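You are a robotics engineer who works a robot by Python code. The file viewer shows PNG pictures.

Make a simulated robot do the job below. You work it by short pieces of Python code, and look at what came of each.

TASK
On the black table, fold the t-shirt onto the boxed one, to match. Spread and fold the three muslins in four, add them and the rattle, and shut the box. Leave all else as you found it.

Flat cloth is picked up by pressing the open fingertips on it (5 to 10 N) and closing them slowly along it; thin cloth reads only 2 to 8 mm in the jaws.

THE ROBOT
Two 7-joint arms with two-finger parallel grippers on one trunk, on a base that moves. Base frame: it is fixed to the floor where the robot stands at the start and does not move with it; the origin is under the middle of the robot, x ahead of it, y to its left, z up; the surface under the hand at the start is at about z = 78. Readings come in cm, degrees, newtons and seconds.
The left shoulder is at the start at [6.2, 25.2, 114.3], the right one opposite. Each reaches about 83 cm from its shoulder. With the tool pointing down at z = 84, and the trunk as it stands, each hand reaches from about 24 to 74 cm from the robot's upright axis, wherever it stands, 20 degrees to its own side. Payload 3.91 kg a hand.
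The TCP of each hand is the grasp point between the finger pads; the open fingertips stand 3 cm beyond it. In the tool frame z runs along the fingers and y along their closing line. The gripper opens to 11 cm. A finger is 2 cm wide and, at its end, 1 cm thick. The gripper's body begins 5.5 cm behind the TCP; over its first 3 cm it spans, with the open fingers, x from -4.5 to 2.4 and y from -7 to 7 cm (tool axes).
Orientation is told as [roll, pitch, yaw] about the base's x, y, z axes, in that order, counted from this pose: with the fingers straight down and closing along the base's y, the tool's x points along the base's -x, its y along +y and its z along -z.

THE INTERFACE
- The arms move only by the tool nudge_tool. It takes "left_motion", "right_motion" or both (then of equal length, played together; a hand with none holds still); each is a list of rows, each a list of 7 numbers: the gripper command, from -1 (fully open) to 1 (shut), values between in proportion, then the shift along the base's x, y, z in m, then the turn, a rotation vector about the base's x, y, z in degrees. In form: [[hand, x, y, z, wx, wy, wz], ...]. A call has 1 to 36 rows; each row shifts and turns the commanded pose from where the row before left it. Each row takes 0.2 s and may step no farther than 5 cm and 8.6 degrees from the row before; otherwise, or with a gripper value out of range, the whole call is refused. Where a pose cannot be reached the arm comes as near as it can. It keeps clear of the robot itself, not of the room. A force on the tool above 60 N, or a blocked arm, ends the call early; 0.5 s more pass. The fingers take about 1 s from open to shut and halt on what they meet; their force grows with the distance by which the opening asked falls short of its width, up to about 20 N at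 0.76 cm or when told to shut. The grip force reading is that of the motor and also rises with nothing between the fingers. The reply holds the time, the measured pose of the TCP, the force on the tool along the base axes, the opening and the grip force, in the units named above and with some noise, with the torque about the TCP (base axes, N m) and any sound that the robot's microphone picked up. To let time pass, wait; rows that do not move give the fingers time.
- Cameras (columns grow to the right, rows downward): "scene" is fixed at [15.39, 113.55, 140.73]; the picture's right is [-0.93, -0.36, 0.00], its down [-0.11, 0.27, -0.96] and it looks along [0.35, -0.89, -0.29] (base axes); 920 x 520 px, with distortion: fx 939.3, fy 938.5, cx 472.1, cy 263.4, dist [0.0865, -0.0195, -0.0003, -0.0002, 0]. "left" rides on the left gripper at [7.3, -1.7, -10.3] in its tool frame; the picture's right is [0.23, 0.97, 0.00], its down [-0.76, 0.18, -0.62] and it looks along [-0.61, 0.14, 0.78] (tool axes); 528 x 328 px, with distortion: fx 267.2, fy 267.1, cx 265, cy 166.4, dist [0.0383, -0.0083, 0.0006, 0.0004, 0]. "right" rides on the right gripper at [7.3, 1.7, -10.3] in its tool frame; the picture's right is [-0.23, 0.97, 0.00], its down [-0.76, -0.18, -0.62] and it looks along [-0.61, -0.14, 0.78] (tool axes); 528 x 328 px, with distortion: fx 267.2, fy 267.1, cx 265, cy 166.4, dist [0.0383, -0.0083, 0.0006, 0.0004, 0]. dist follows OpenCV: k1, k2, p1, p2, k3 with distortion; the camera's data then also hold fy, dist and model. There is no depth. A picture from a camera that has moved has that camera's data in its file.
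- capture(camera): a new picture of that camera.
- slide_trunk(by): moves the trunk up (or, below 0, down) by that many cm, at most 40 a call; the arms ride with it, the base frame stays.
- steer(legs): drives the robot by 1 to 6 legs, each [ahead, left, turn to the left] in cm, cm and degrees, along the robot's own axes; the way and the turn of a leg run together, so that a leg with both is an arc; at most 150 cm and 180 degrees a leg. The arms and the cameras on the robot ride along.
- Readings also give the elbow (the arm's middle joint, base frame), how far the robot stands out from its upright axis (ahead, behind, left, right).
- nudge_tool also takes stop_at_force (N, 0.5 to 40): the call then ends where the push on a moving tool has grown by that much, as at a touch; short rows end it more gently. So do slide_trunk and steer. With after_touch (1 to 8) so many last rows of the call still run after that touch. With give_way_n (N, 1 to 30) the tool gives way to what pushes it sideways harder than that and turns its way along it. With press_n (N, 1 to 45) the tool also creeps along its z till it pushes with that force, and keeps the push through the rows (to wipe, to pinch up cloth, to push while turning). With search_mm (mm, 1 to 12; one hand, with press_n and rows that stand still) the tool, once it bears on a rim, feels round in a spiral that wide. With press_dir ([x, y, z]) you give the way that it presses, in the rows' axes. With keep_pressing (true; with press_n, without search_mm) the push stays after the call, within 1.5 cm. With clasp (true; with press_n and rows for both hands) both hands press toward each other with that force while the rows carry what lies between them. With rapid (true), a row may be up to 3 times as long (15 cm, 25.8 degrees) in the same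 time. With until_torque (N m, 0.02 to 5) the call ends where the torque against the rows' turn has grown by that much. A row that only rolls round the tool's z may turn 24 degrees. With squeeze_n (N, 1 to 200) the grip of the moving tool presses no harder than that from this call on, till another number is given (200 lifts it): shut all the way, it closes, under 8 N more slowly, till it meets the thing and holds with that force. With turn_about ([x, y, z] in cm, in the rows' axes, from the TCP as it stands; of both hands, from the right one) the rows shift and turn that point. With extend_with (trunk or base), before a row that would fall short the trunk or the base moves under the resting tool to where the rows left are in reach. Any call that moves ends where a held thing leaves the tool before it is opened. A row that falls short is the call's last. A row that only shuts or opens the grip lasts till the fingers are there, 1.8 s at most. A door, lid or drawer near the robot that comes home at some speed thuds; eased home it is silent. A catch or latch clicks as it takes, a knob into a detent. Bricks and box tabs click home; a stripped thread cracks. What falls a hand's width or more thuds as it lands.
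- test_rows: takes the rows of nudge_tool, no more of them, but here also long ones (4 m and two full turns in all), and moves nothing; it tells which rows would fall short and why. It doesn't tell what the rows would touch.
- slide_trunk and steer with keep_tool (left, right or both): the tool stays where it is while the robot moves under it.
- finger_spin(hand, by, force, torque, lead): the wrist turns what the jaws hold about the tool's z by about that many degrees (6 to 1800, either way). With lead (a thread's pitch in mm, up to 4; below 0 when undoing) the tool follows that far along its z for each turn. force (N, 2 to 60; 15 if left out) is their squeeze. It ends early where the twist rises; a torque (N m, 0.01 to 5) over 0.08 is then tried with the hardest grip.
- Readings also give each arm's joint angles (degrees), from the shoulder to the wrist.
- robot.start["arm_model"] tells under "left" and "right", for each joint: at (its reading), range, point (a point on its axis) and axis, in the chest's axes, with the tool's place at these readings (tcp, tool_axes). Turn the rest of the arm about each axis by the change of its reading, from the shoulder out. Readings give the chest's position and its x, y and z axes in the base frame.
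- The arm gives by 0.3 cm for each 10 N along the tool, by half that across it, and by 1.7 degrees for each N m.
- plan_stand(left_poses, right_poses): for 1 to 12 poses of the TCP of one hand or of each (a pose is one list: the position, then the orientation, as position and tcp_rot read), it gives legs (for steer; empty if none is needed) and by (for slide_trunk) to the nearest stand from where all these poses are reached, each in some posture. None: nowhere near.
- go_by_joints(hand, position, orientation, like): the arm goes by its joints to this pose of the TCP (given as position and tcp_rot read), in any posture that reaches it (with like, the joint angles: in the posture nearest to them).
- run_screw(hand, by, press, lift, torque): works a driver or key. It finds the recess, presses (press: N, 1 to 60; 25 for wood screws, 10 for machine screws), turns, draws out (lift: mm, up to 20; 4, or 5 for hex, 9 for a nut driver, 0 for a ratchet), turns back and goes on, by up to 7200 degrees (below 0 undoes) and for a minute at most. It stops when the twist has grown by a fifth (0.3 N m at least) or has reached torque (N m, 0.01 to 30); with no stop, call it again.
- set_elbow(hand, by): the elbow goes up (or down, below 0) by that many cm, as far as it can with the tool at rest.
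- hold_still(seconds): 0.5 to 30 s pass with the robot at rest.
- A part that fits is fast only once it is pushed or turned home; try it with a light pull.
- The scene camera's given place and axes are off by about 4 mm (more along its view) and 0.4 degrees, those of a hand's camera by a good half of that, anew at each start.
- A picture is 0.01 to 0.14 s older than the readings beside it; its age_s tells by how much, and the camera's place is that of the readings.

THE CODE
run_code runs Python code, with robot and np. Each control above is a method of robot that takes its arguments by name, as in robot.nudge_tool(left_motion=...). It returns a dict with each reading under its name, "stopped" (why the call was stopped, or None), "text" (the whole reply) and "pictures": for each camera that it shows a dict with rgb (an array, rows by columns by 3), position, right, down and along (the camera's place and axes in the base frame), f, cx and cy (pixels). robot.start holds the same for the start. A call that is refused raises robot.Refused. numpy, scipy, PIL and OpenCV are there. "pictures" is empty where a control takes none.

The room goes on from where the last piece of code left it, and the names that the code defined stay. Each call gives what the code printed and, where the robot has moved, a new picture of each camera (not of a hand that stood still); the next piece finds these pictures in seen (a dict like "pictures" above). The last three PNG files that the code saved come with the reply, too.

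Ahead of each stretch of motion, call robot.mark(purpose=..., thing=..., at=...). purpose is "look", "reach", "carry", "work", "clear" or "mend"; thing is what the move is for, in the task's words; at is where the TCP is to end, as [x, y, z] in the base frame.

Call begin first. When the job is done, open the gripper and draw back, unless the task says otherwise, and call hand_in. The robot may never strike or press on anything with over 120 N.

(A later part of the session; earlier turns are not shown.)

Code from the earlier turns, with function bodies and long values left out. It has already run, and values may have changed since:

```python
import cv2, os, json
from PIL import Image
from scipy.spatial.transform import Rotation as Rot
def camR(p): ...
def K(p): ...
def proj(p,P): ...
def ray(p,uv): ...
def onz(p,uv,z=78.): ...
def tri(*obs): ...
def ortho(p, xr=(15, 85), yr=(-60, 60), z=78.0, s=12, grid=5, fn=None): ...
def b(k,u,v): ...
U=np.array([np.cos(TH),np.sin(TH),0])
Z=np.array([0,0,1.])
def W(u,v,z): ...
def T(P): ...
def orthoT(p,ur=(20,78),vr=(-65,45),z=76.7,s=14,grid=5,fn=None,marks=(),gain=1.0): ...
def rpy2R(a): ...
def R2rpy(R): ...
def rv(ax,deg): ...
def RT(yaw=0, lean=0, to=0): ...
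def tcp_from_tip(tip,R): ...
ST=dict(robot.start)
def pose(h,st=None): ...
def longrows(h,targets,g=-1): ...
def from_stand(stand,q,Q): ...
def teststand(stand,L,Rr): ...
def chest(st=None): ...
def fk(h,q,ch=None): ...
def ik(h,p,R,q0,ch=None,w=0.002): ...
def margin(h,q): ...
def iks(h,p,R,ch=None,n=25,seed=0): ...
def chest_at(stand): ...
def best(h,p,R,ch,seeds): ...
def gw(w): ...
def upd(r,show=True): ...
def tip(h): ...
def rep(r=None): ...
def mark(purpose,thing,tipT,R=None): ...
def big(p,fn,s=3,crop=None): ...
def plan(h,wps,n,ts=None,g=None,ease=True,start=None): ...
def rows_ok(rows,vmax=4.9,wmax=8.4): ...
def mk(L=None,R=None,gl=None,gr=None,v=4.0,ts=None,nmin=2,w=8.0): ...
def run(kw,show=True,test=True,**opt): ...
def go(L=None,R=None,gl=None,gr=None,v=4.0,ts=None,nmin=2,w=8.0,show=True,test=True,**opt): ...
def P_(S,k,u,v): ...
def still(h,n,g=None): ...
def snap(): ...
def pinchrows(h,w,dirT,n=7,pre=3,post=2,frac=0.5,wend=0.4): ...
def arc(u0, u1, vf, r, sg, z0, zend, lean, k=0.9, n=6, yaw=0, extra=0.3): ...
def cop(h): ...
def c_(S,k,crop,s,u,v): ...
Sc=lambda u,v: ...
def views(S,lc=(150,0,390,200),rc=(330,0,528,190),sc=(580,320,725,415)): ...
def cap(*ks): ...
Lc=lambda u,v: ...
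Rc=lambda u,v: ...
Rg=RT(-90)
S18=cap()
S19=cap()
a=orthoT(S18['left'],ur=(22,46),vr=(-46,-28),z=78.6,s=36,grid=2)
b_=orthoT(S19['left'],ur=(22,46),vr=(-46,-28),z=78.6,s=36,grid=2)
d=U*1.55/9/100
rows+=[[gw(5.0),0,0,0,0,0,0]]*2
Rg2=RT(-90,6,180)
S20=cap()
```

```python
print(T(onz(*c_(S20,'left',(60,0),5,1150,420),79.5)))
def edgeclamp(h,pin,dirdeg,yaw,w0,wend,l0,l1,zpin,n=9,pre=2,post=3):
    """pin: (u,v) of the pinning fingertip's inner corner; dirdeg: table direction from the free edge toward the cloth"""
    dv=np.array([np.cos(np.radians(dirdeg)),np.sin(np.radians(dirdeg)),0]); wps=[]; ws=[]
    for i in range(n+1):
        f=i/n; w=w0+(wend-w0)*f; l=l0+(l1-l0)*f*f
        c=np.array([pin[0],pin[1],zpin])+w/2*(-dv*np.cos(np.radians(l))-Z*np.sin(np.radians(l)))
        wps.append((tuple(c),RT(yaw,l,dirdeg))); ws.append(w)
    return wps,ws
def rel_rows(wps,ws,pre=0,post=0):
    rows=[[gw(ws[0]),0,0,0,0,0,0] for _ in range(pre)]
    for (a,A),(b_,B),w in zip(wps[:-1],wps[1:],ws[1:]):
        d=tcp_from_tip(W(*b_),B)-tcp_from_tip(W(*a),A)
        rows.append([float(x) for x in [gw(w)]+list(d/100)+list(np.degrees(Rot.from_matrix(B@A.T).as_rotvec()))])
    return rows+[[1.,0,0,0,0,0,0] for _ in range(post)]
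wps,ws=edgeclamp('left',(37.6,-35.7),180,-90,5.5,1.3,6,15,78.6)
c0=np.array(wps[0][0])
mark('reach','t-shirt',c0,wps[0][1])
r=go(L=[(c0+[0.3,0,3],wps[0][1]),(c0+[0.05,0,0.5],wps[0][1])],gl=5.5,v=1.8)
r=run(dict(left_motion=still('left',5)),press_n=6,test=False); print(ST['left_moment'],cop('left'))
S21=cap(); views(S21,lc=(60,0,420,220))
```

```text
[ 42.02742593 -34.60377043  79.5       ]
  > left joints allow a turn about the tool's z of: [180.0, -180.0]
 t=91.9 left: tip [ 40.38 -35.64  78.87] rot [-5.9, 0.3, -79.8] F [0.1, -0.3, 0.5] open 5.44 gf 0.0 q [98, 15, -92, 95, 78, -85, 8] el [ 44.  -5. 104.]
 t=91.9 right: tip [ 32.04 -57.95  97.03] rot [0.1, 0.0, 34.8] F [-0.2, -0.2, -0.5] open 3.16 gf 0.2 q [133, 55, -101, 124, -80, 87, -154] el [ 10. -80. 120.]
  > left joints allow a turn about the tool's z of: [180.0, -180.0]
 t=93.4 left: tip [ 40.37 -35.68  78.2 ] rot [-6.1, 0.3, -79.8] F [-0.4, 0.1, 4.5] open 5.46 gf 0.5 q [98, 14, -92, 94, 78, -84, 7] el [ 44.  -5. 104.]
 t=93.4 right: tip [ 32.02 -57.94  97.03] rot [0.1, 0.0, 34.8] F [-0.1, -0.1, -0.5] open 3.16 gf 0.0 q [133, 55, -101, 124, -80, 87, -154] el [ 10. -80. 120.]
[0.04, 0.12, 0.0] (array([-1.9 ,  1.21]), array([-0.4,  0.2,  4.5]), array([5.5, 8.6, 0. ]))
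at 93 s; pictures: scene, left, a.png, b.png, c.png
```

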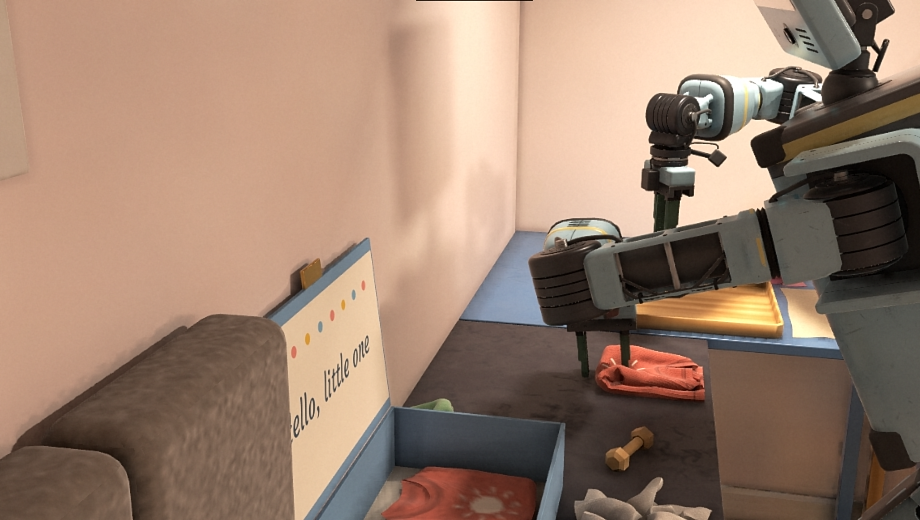

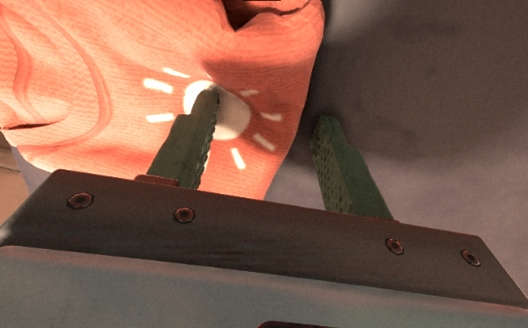

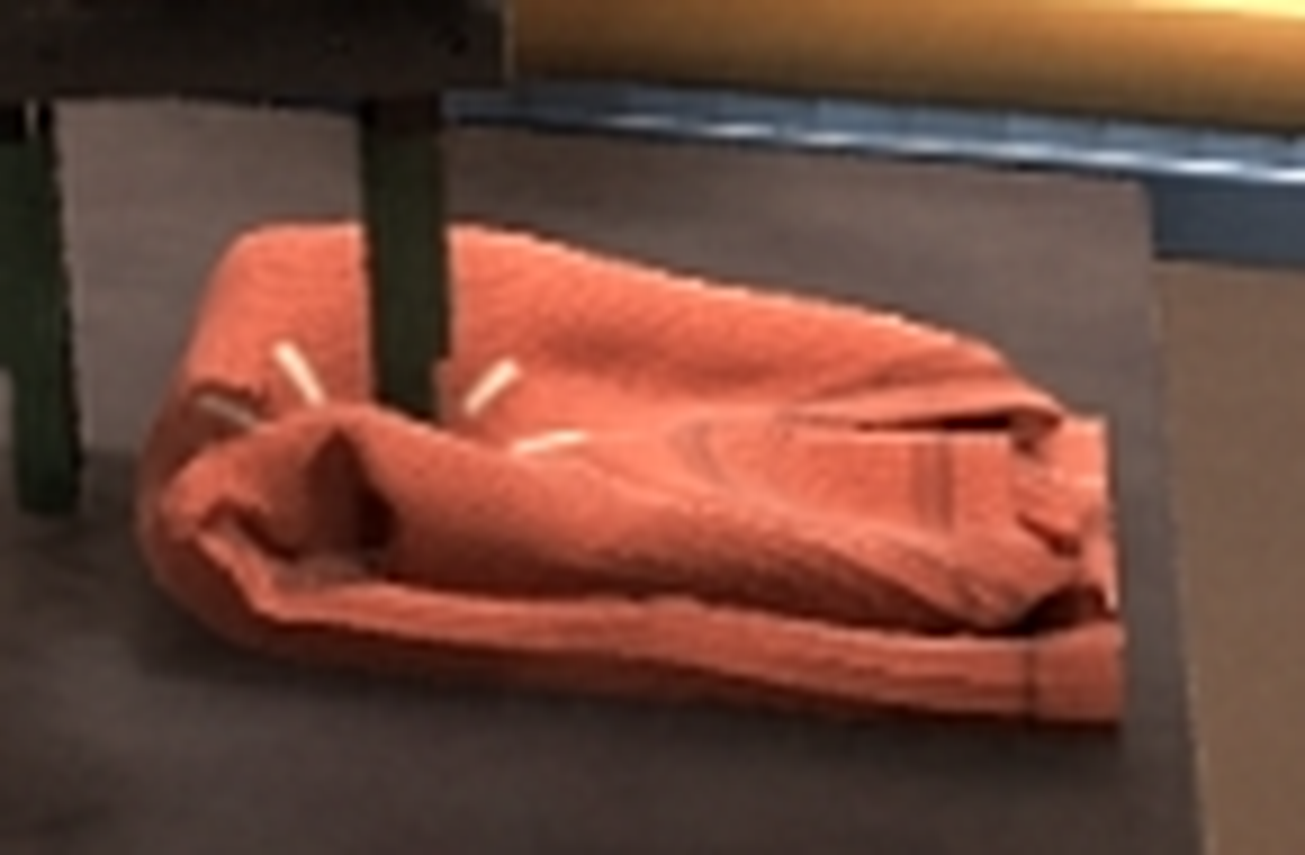

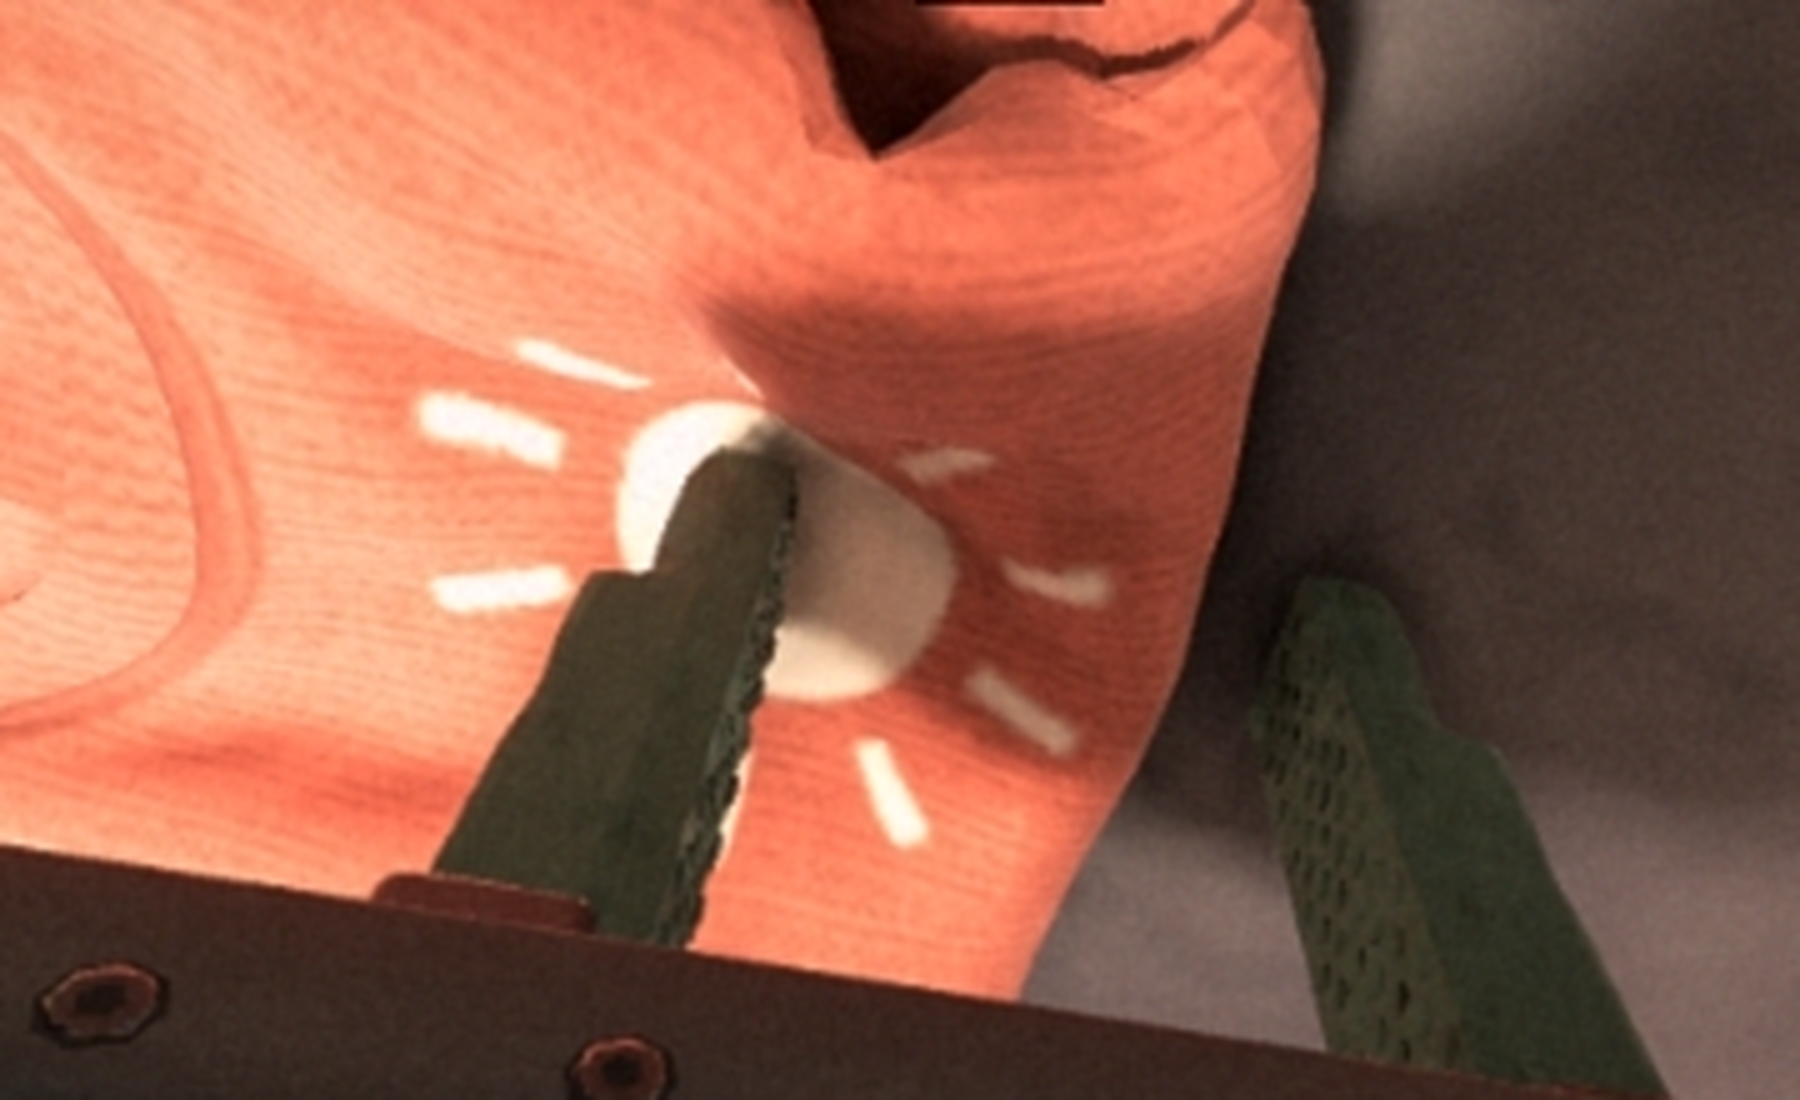

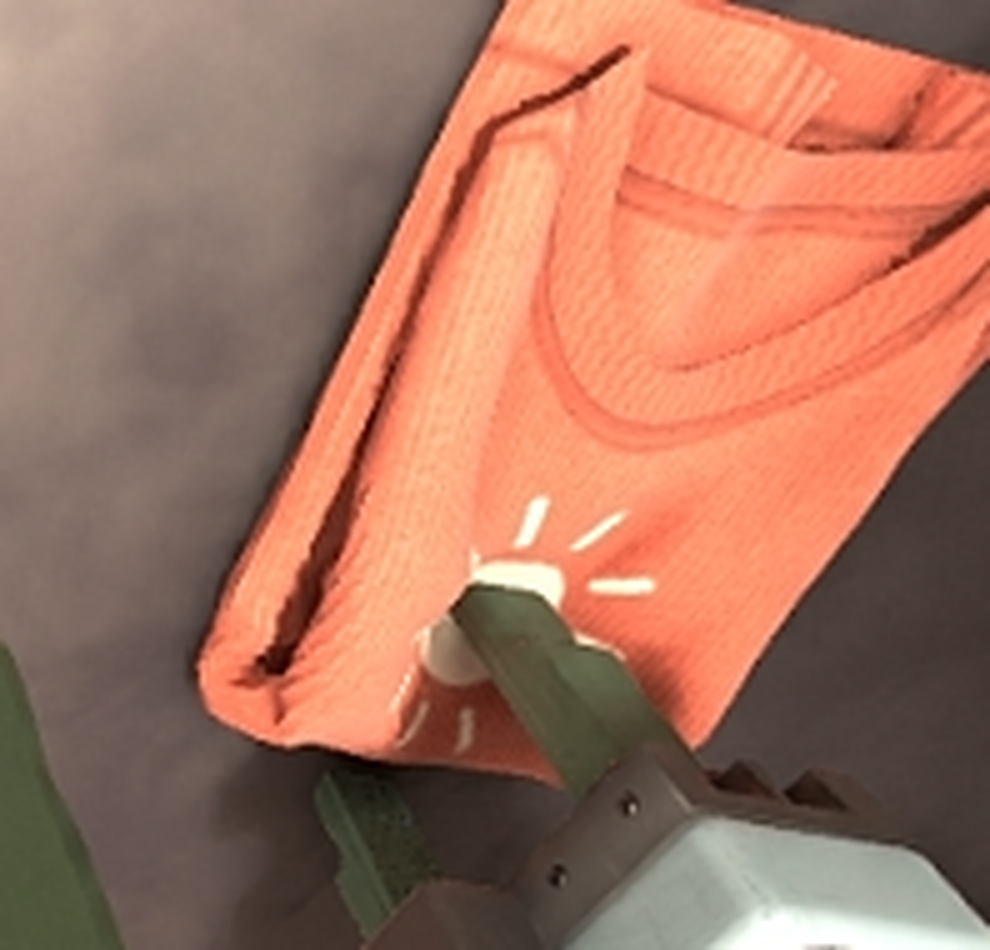

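```python
mark('work','t-shirt',wps[-1][0],wps[-1][1])
rows=rel_rows(wps,ws)+[[gw(0.7),0,0,0,0,0,0]]+[[1.,0,0,0,0,0,0]]*3
r=run(dict(left_motion=rows),press_n=5,test=False); print(ST['left_moment'],cop('left'))
S22=cap(); views(S22,lc=(60,0,420,220))
```

```text
> left joints allow a turn about the tool's z of: [170.0, -170.0]
 t=96.1 left: tip [ 38.26 -35.72  78.35] rot [-15.1, -0.2, -80.1] F [1.0, -0.4, 3.9] open 0.78 gf 17.6 q [95, 15, -89, 92, 85, -85, 3] el [ 44.  -5. 103.]
 t=96.1 right: tip [ 32.03 -57.96  97.03] rot [0.1, 0.0, 34.8] F [-0.2, -0.2, -0.4] open 3.16 gf 0.1 q [133, 55, -101, 124, -80, 87, -154] el [ 10. -80. 120.]
[0.04, 0.02, 0.0] (array([-0.23,  1.53]), array([ 0.9, -0.6,  3.9]), array([ 6. ,  0.9, -0.5]))
at 96 s; pictures: scene, left, a.png, b.png, c.png
```

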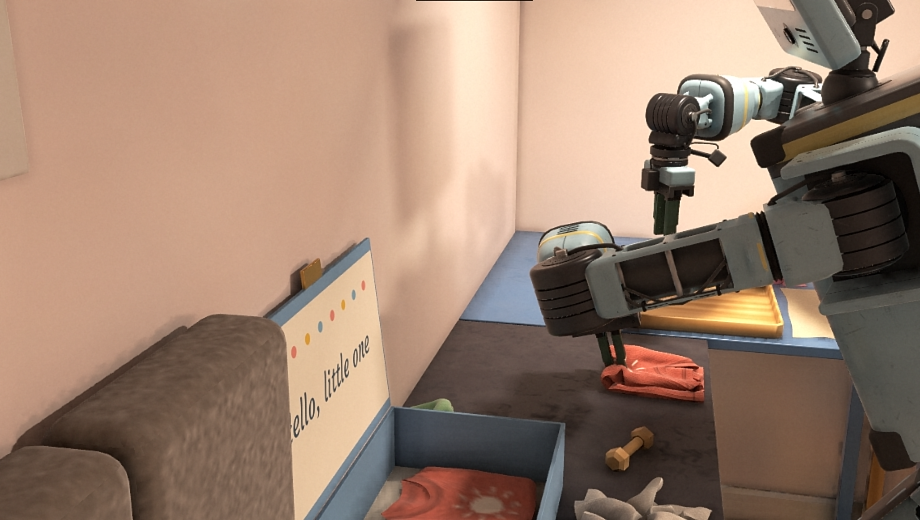

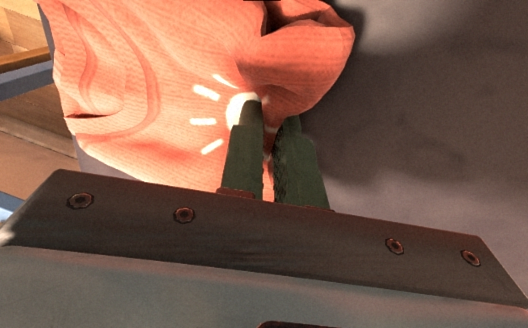

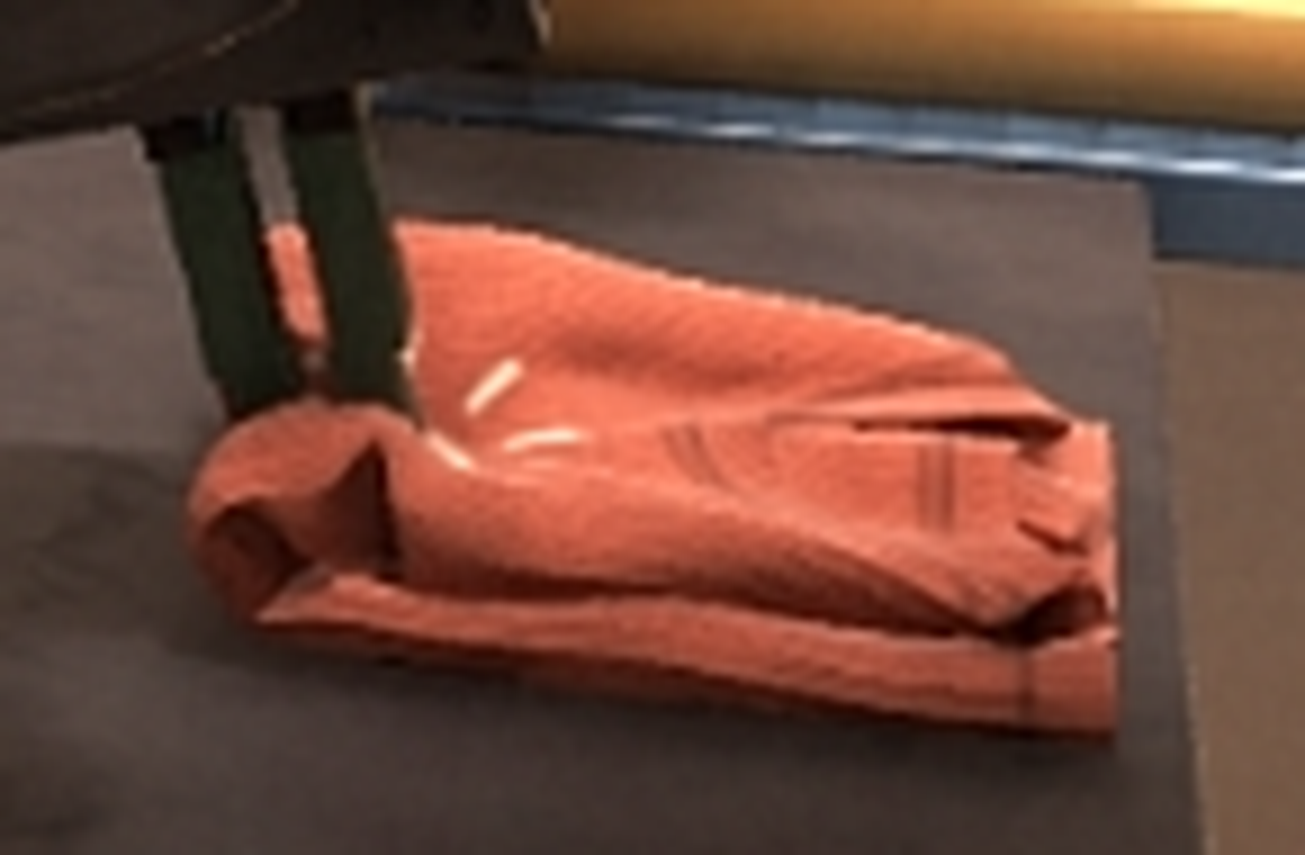

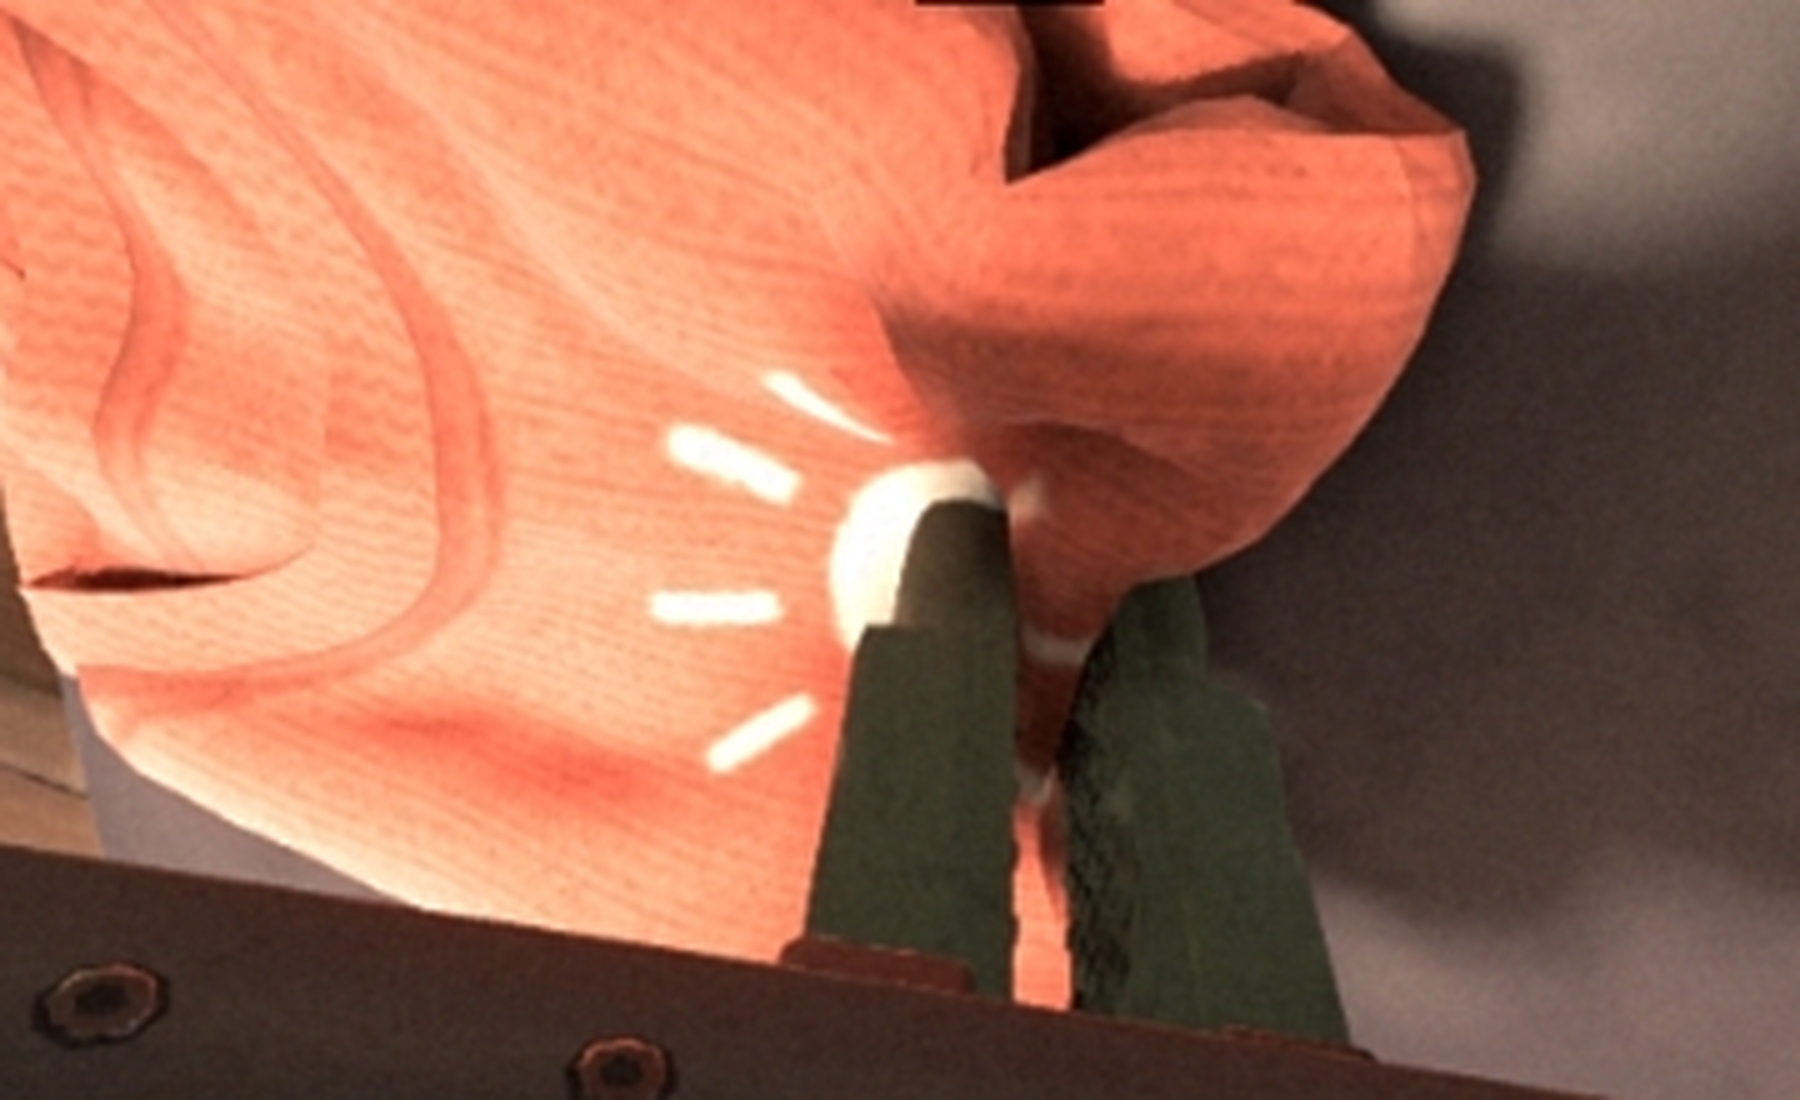

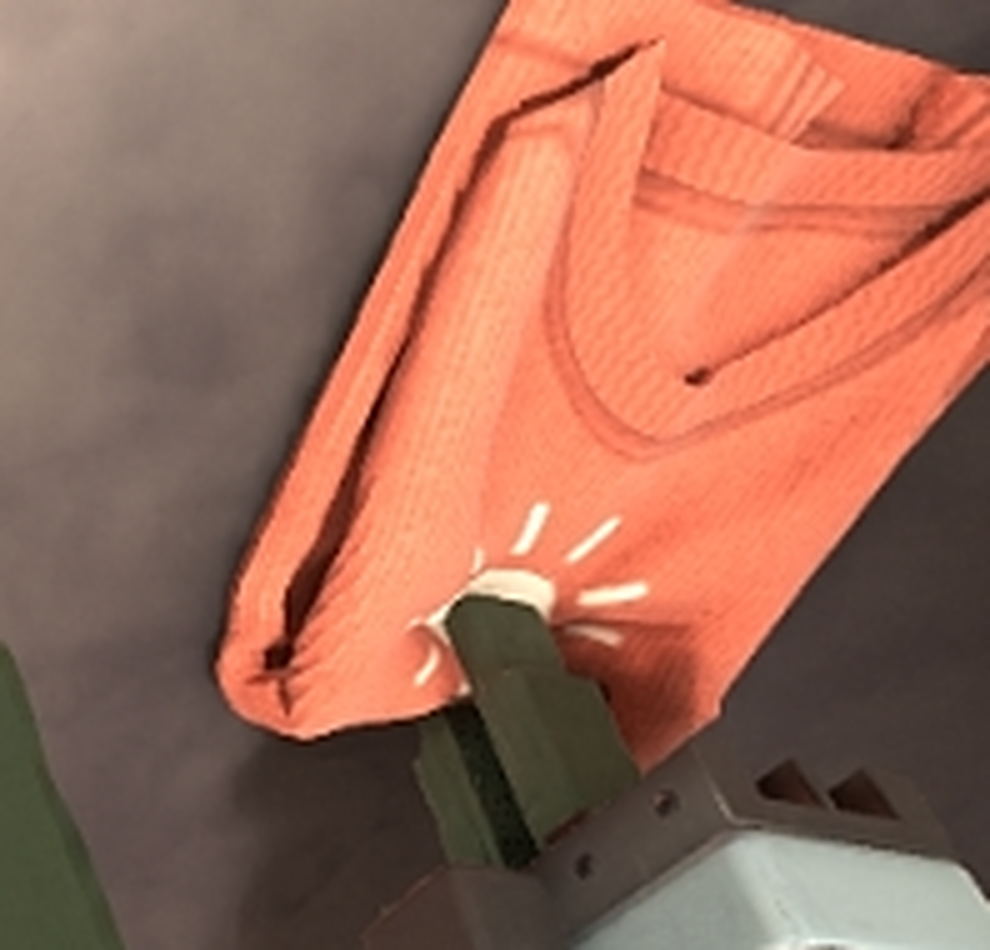

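```python
mark('carry','t-shirt',(49.5,10.3,81.5),RT(90))
r=go(L=[((37.6,-35.7,83),RT(-90,18,180)),((35,-35.7,89.5),RT(-90,12,180)),((35,-35,97),RT(-90,0,180))],v=2.0,nmin=14)
S23=cap(); views(S23,lc=(60,0,420,220),sc=(560,260,740,410),rc=(300,0,528,200))
```

```text
> left joints allow a turn about the tool's z of: [190.0, -140.0]
 t=99.4 left: tip [ 34.93 -34.95  96.72] rot [-0.1, 0.4, -79.6] F [0.1, 0.0, -0.5] open 0.75 gf 16.2 q [114, 13, -80, 112, 92, -100, 26] el [ 46.  -7. 114.]
 t=99.4 right: tip [ 32.04 -57.96  97.02] rot [0.1, 0.0, 34.8] F [-0.3, -0.1, -0.5] open 3.16 gf 0.1 q [133, 55, -101, 124, -80, 87, -154] el [ 10. -80. 120.]
at 100 s; pictures: scene, left, a.png, b.png, c.png
```

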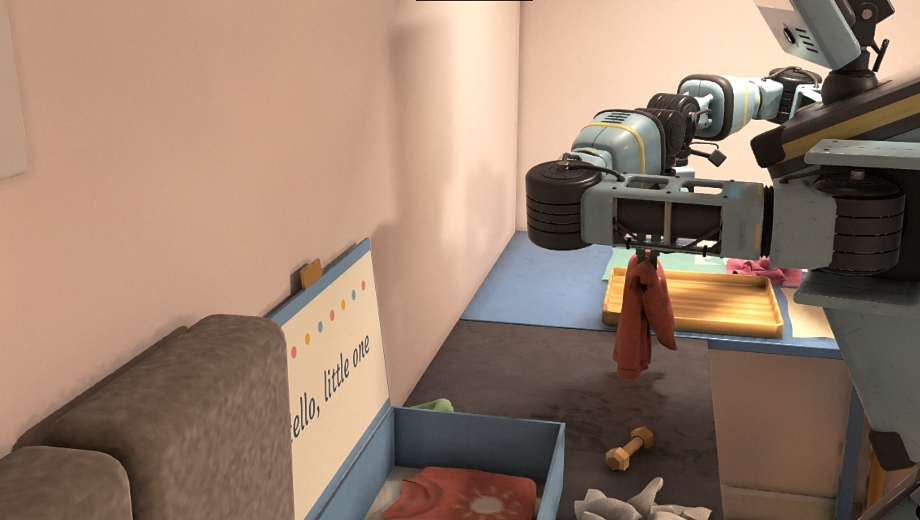

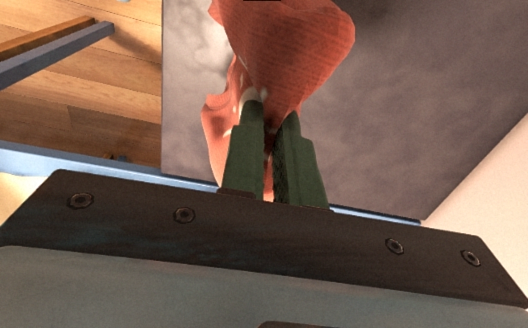

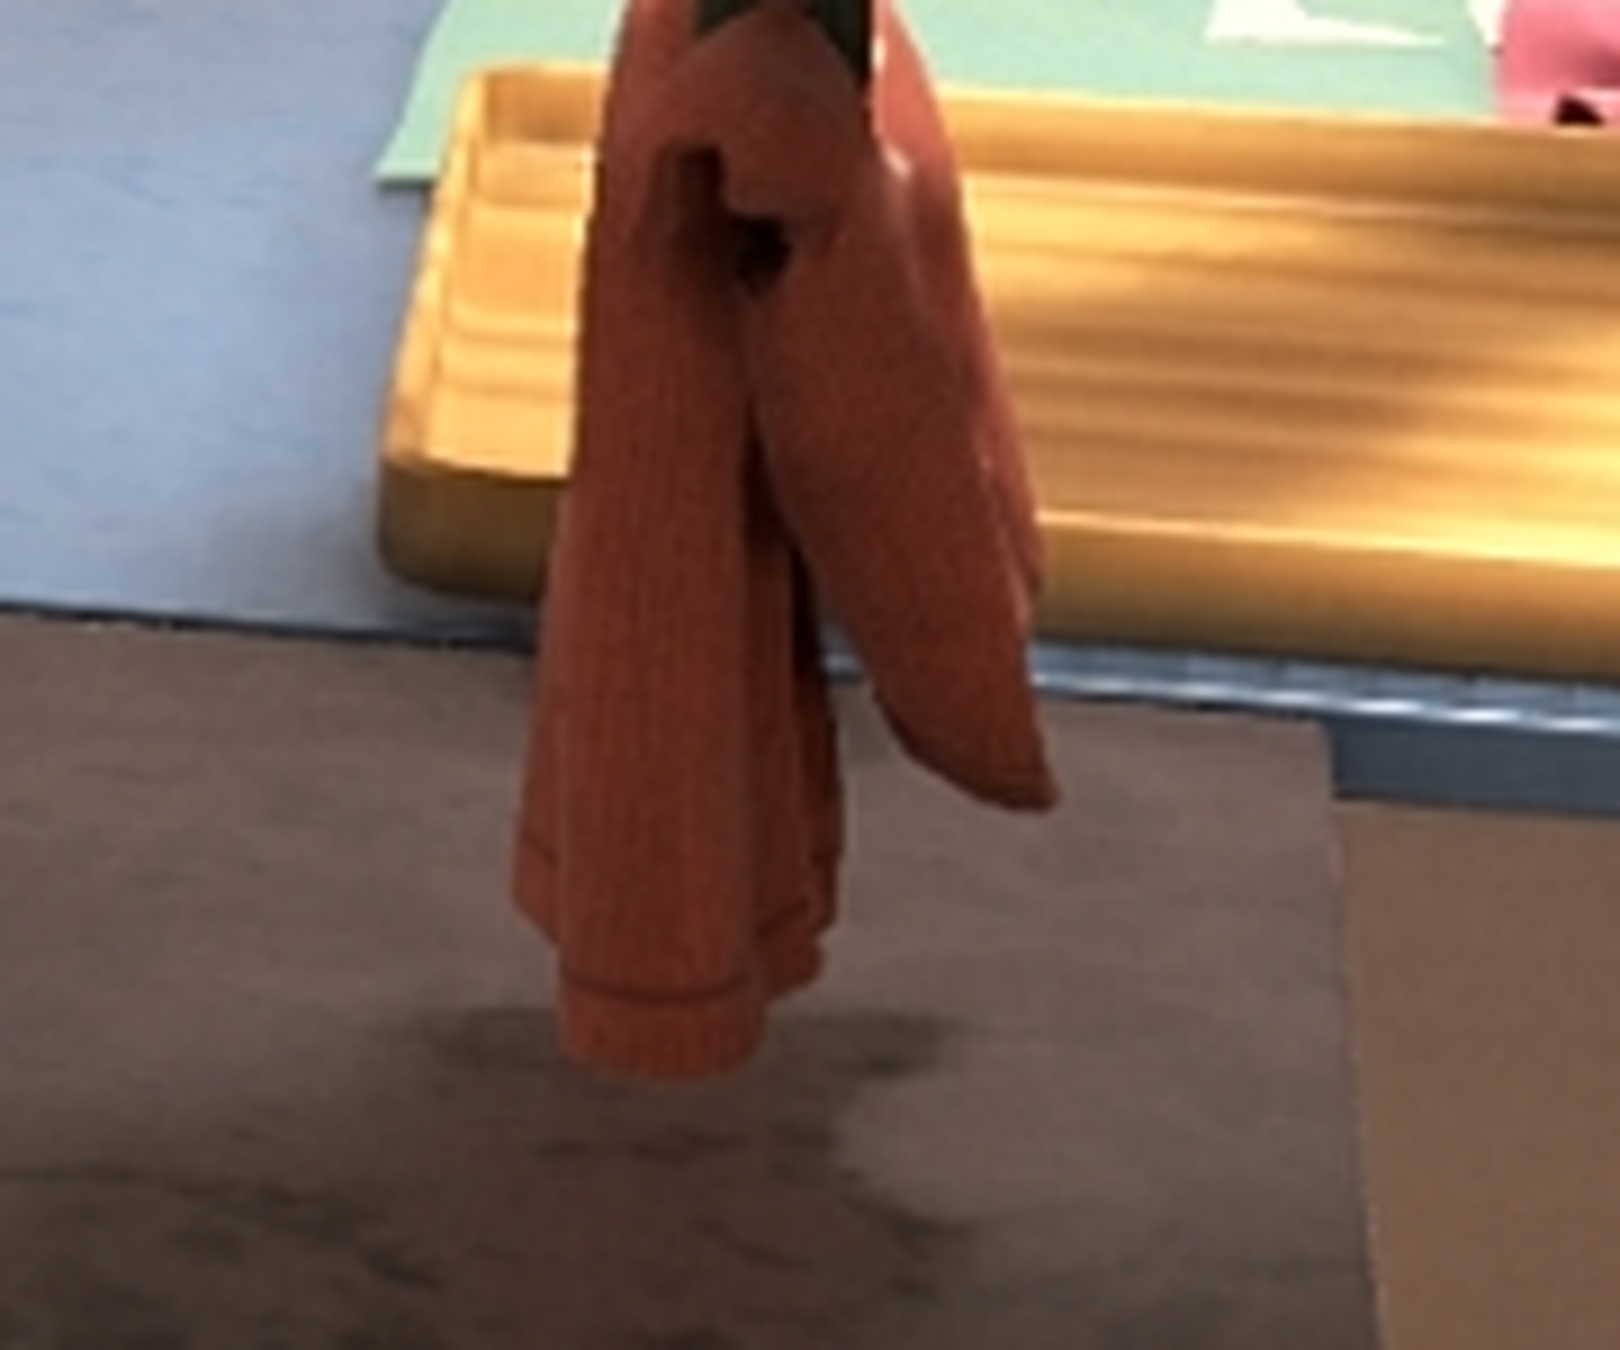

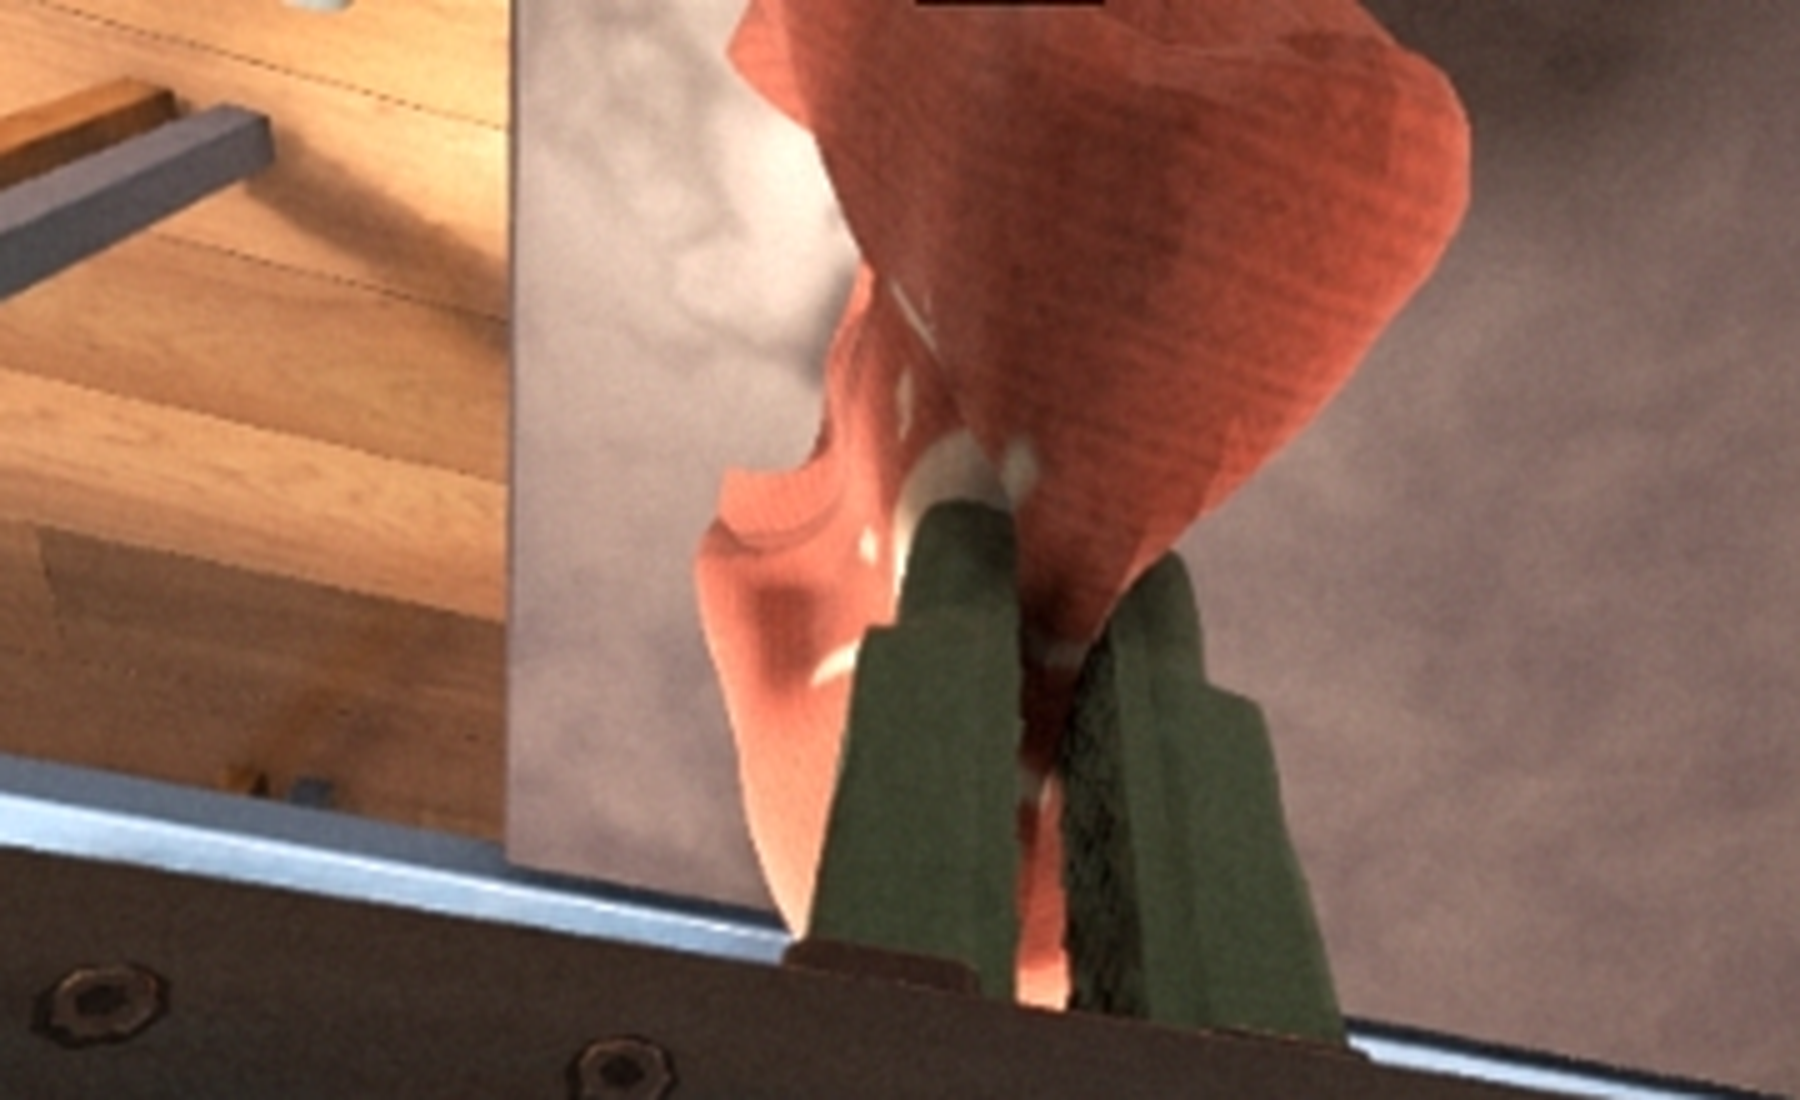

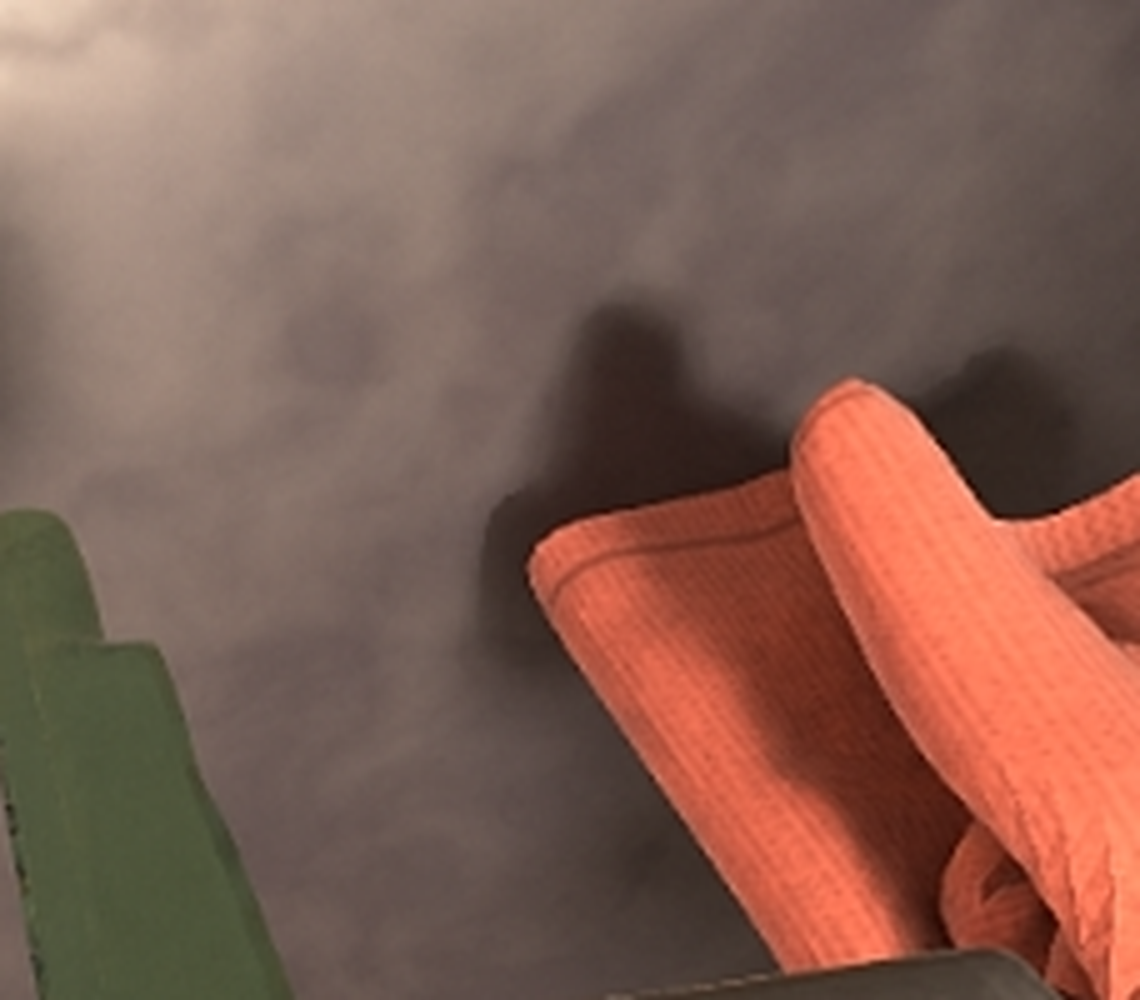

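```python
L=[((43,-27,102),RT(-40,4,0)),((50,-13,105.5),RT(15,10,0)),((54.5,1,106),RT(62,16,0)),((56.5,10.2,104.5),RT(90,20,0))]
r=go(L=L,nmin=28,w=7.5)
S24=cap('left','scene')
```

```text
> left joints allow a turn about the tool's z of: [300.0, -30.0]
 t=108.6 left: tip [ 56.52  10.23 104.56] rot [-19.7, -0.3, 100.0] F [0.0, -0.1, -0.2] open 0.61 gf 13.9 q [121, 87, -75, 114, 84, -94, 133] el [ 27.  29. 116.]
 t=108.6 right: tip [ 32.04 -57.95  97.03] rot [0.1, 0.0, 34.8] F [-0.4, -0.1, -0.3] open 3.16 gf 0.1 q [133, 55, -101, 124, -80, 87, -154] el [ 10. -80. 120.]
at 109 s; pictures: scene, left
```

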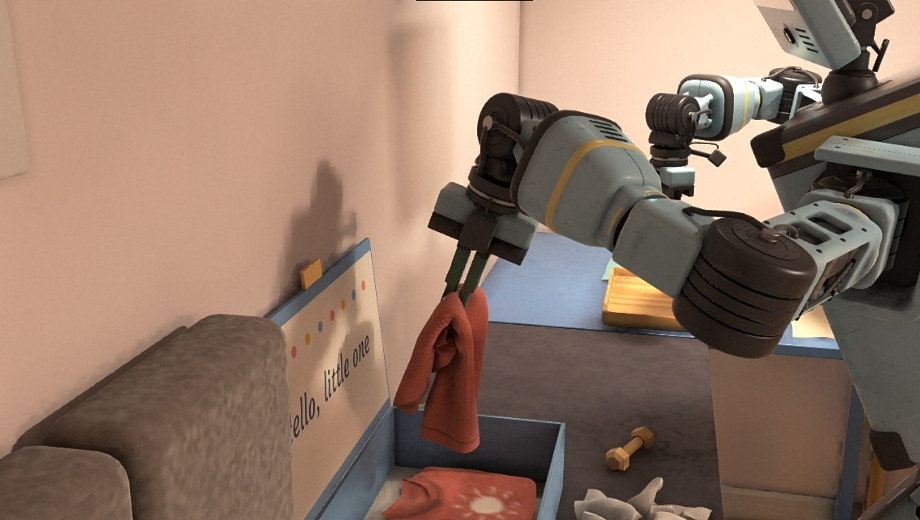

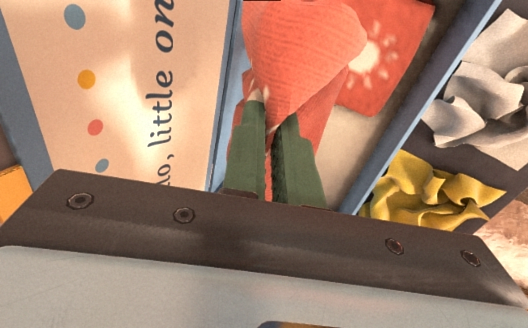

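```python
def sc(p): 
    q=dict(p); q['cx']=p['cx']-5.5; q['cy']=p['cy']+3.5; return q
def onv(p,uv,v):
    d=T(ray(p,uv)); o=T(p['position']); return o+d*(v-o[1])/d[1]
def overlay(p,ptsT,fn,s,crop):
    im=np.array(Image.fromarray(p['rgb']).crop(crop).resize(((crop[2]-crop[0])*s,(crop[3]-crop[1])*s),Image.LANCZOS))
    for q in ptsT:
        uv=(proj(p,W(*q))-crop[:2]+.5)*s; cv2.circle(im,(int(uv[0]),int(uv[1])),5,(0,255,255),2)
    Image.fromarray(im).save(fn)
overlay(sc(S24['scene']),[tip('left'),(63.7,6.05,79.3),(52.1,10.5,79.6),(44.2,0.5,86.7),(67.2,0.5,86.7)],'a.png',5,(340,230,600,520))
for n,uv,v in [('hem near',(462,452),16),('hem L',(421,438),14),('hem R',(479,440),12),('collar',(394,405),13),('collar2',(413,413),15)]: print(n,onv(sc(S24['scene']),uv,v).round(1))
orthoT(S24['left'],ur=(18,70),vr=(0,45),z=79.5,s=20,grid=2,fn='b.png')
```

```text
hem near [54.  16.  89.7]
hem L [59.2 14.  89.9]
hem R [52.8 12.  89.3]
collar [62.7 13.  93.3]
collar2 [59.9 15.  93.5]
at 109 s; pictures: a.png, b.png
```

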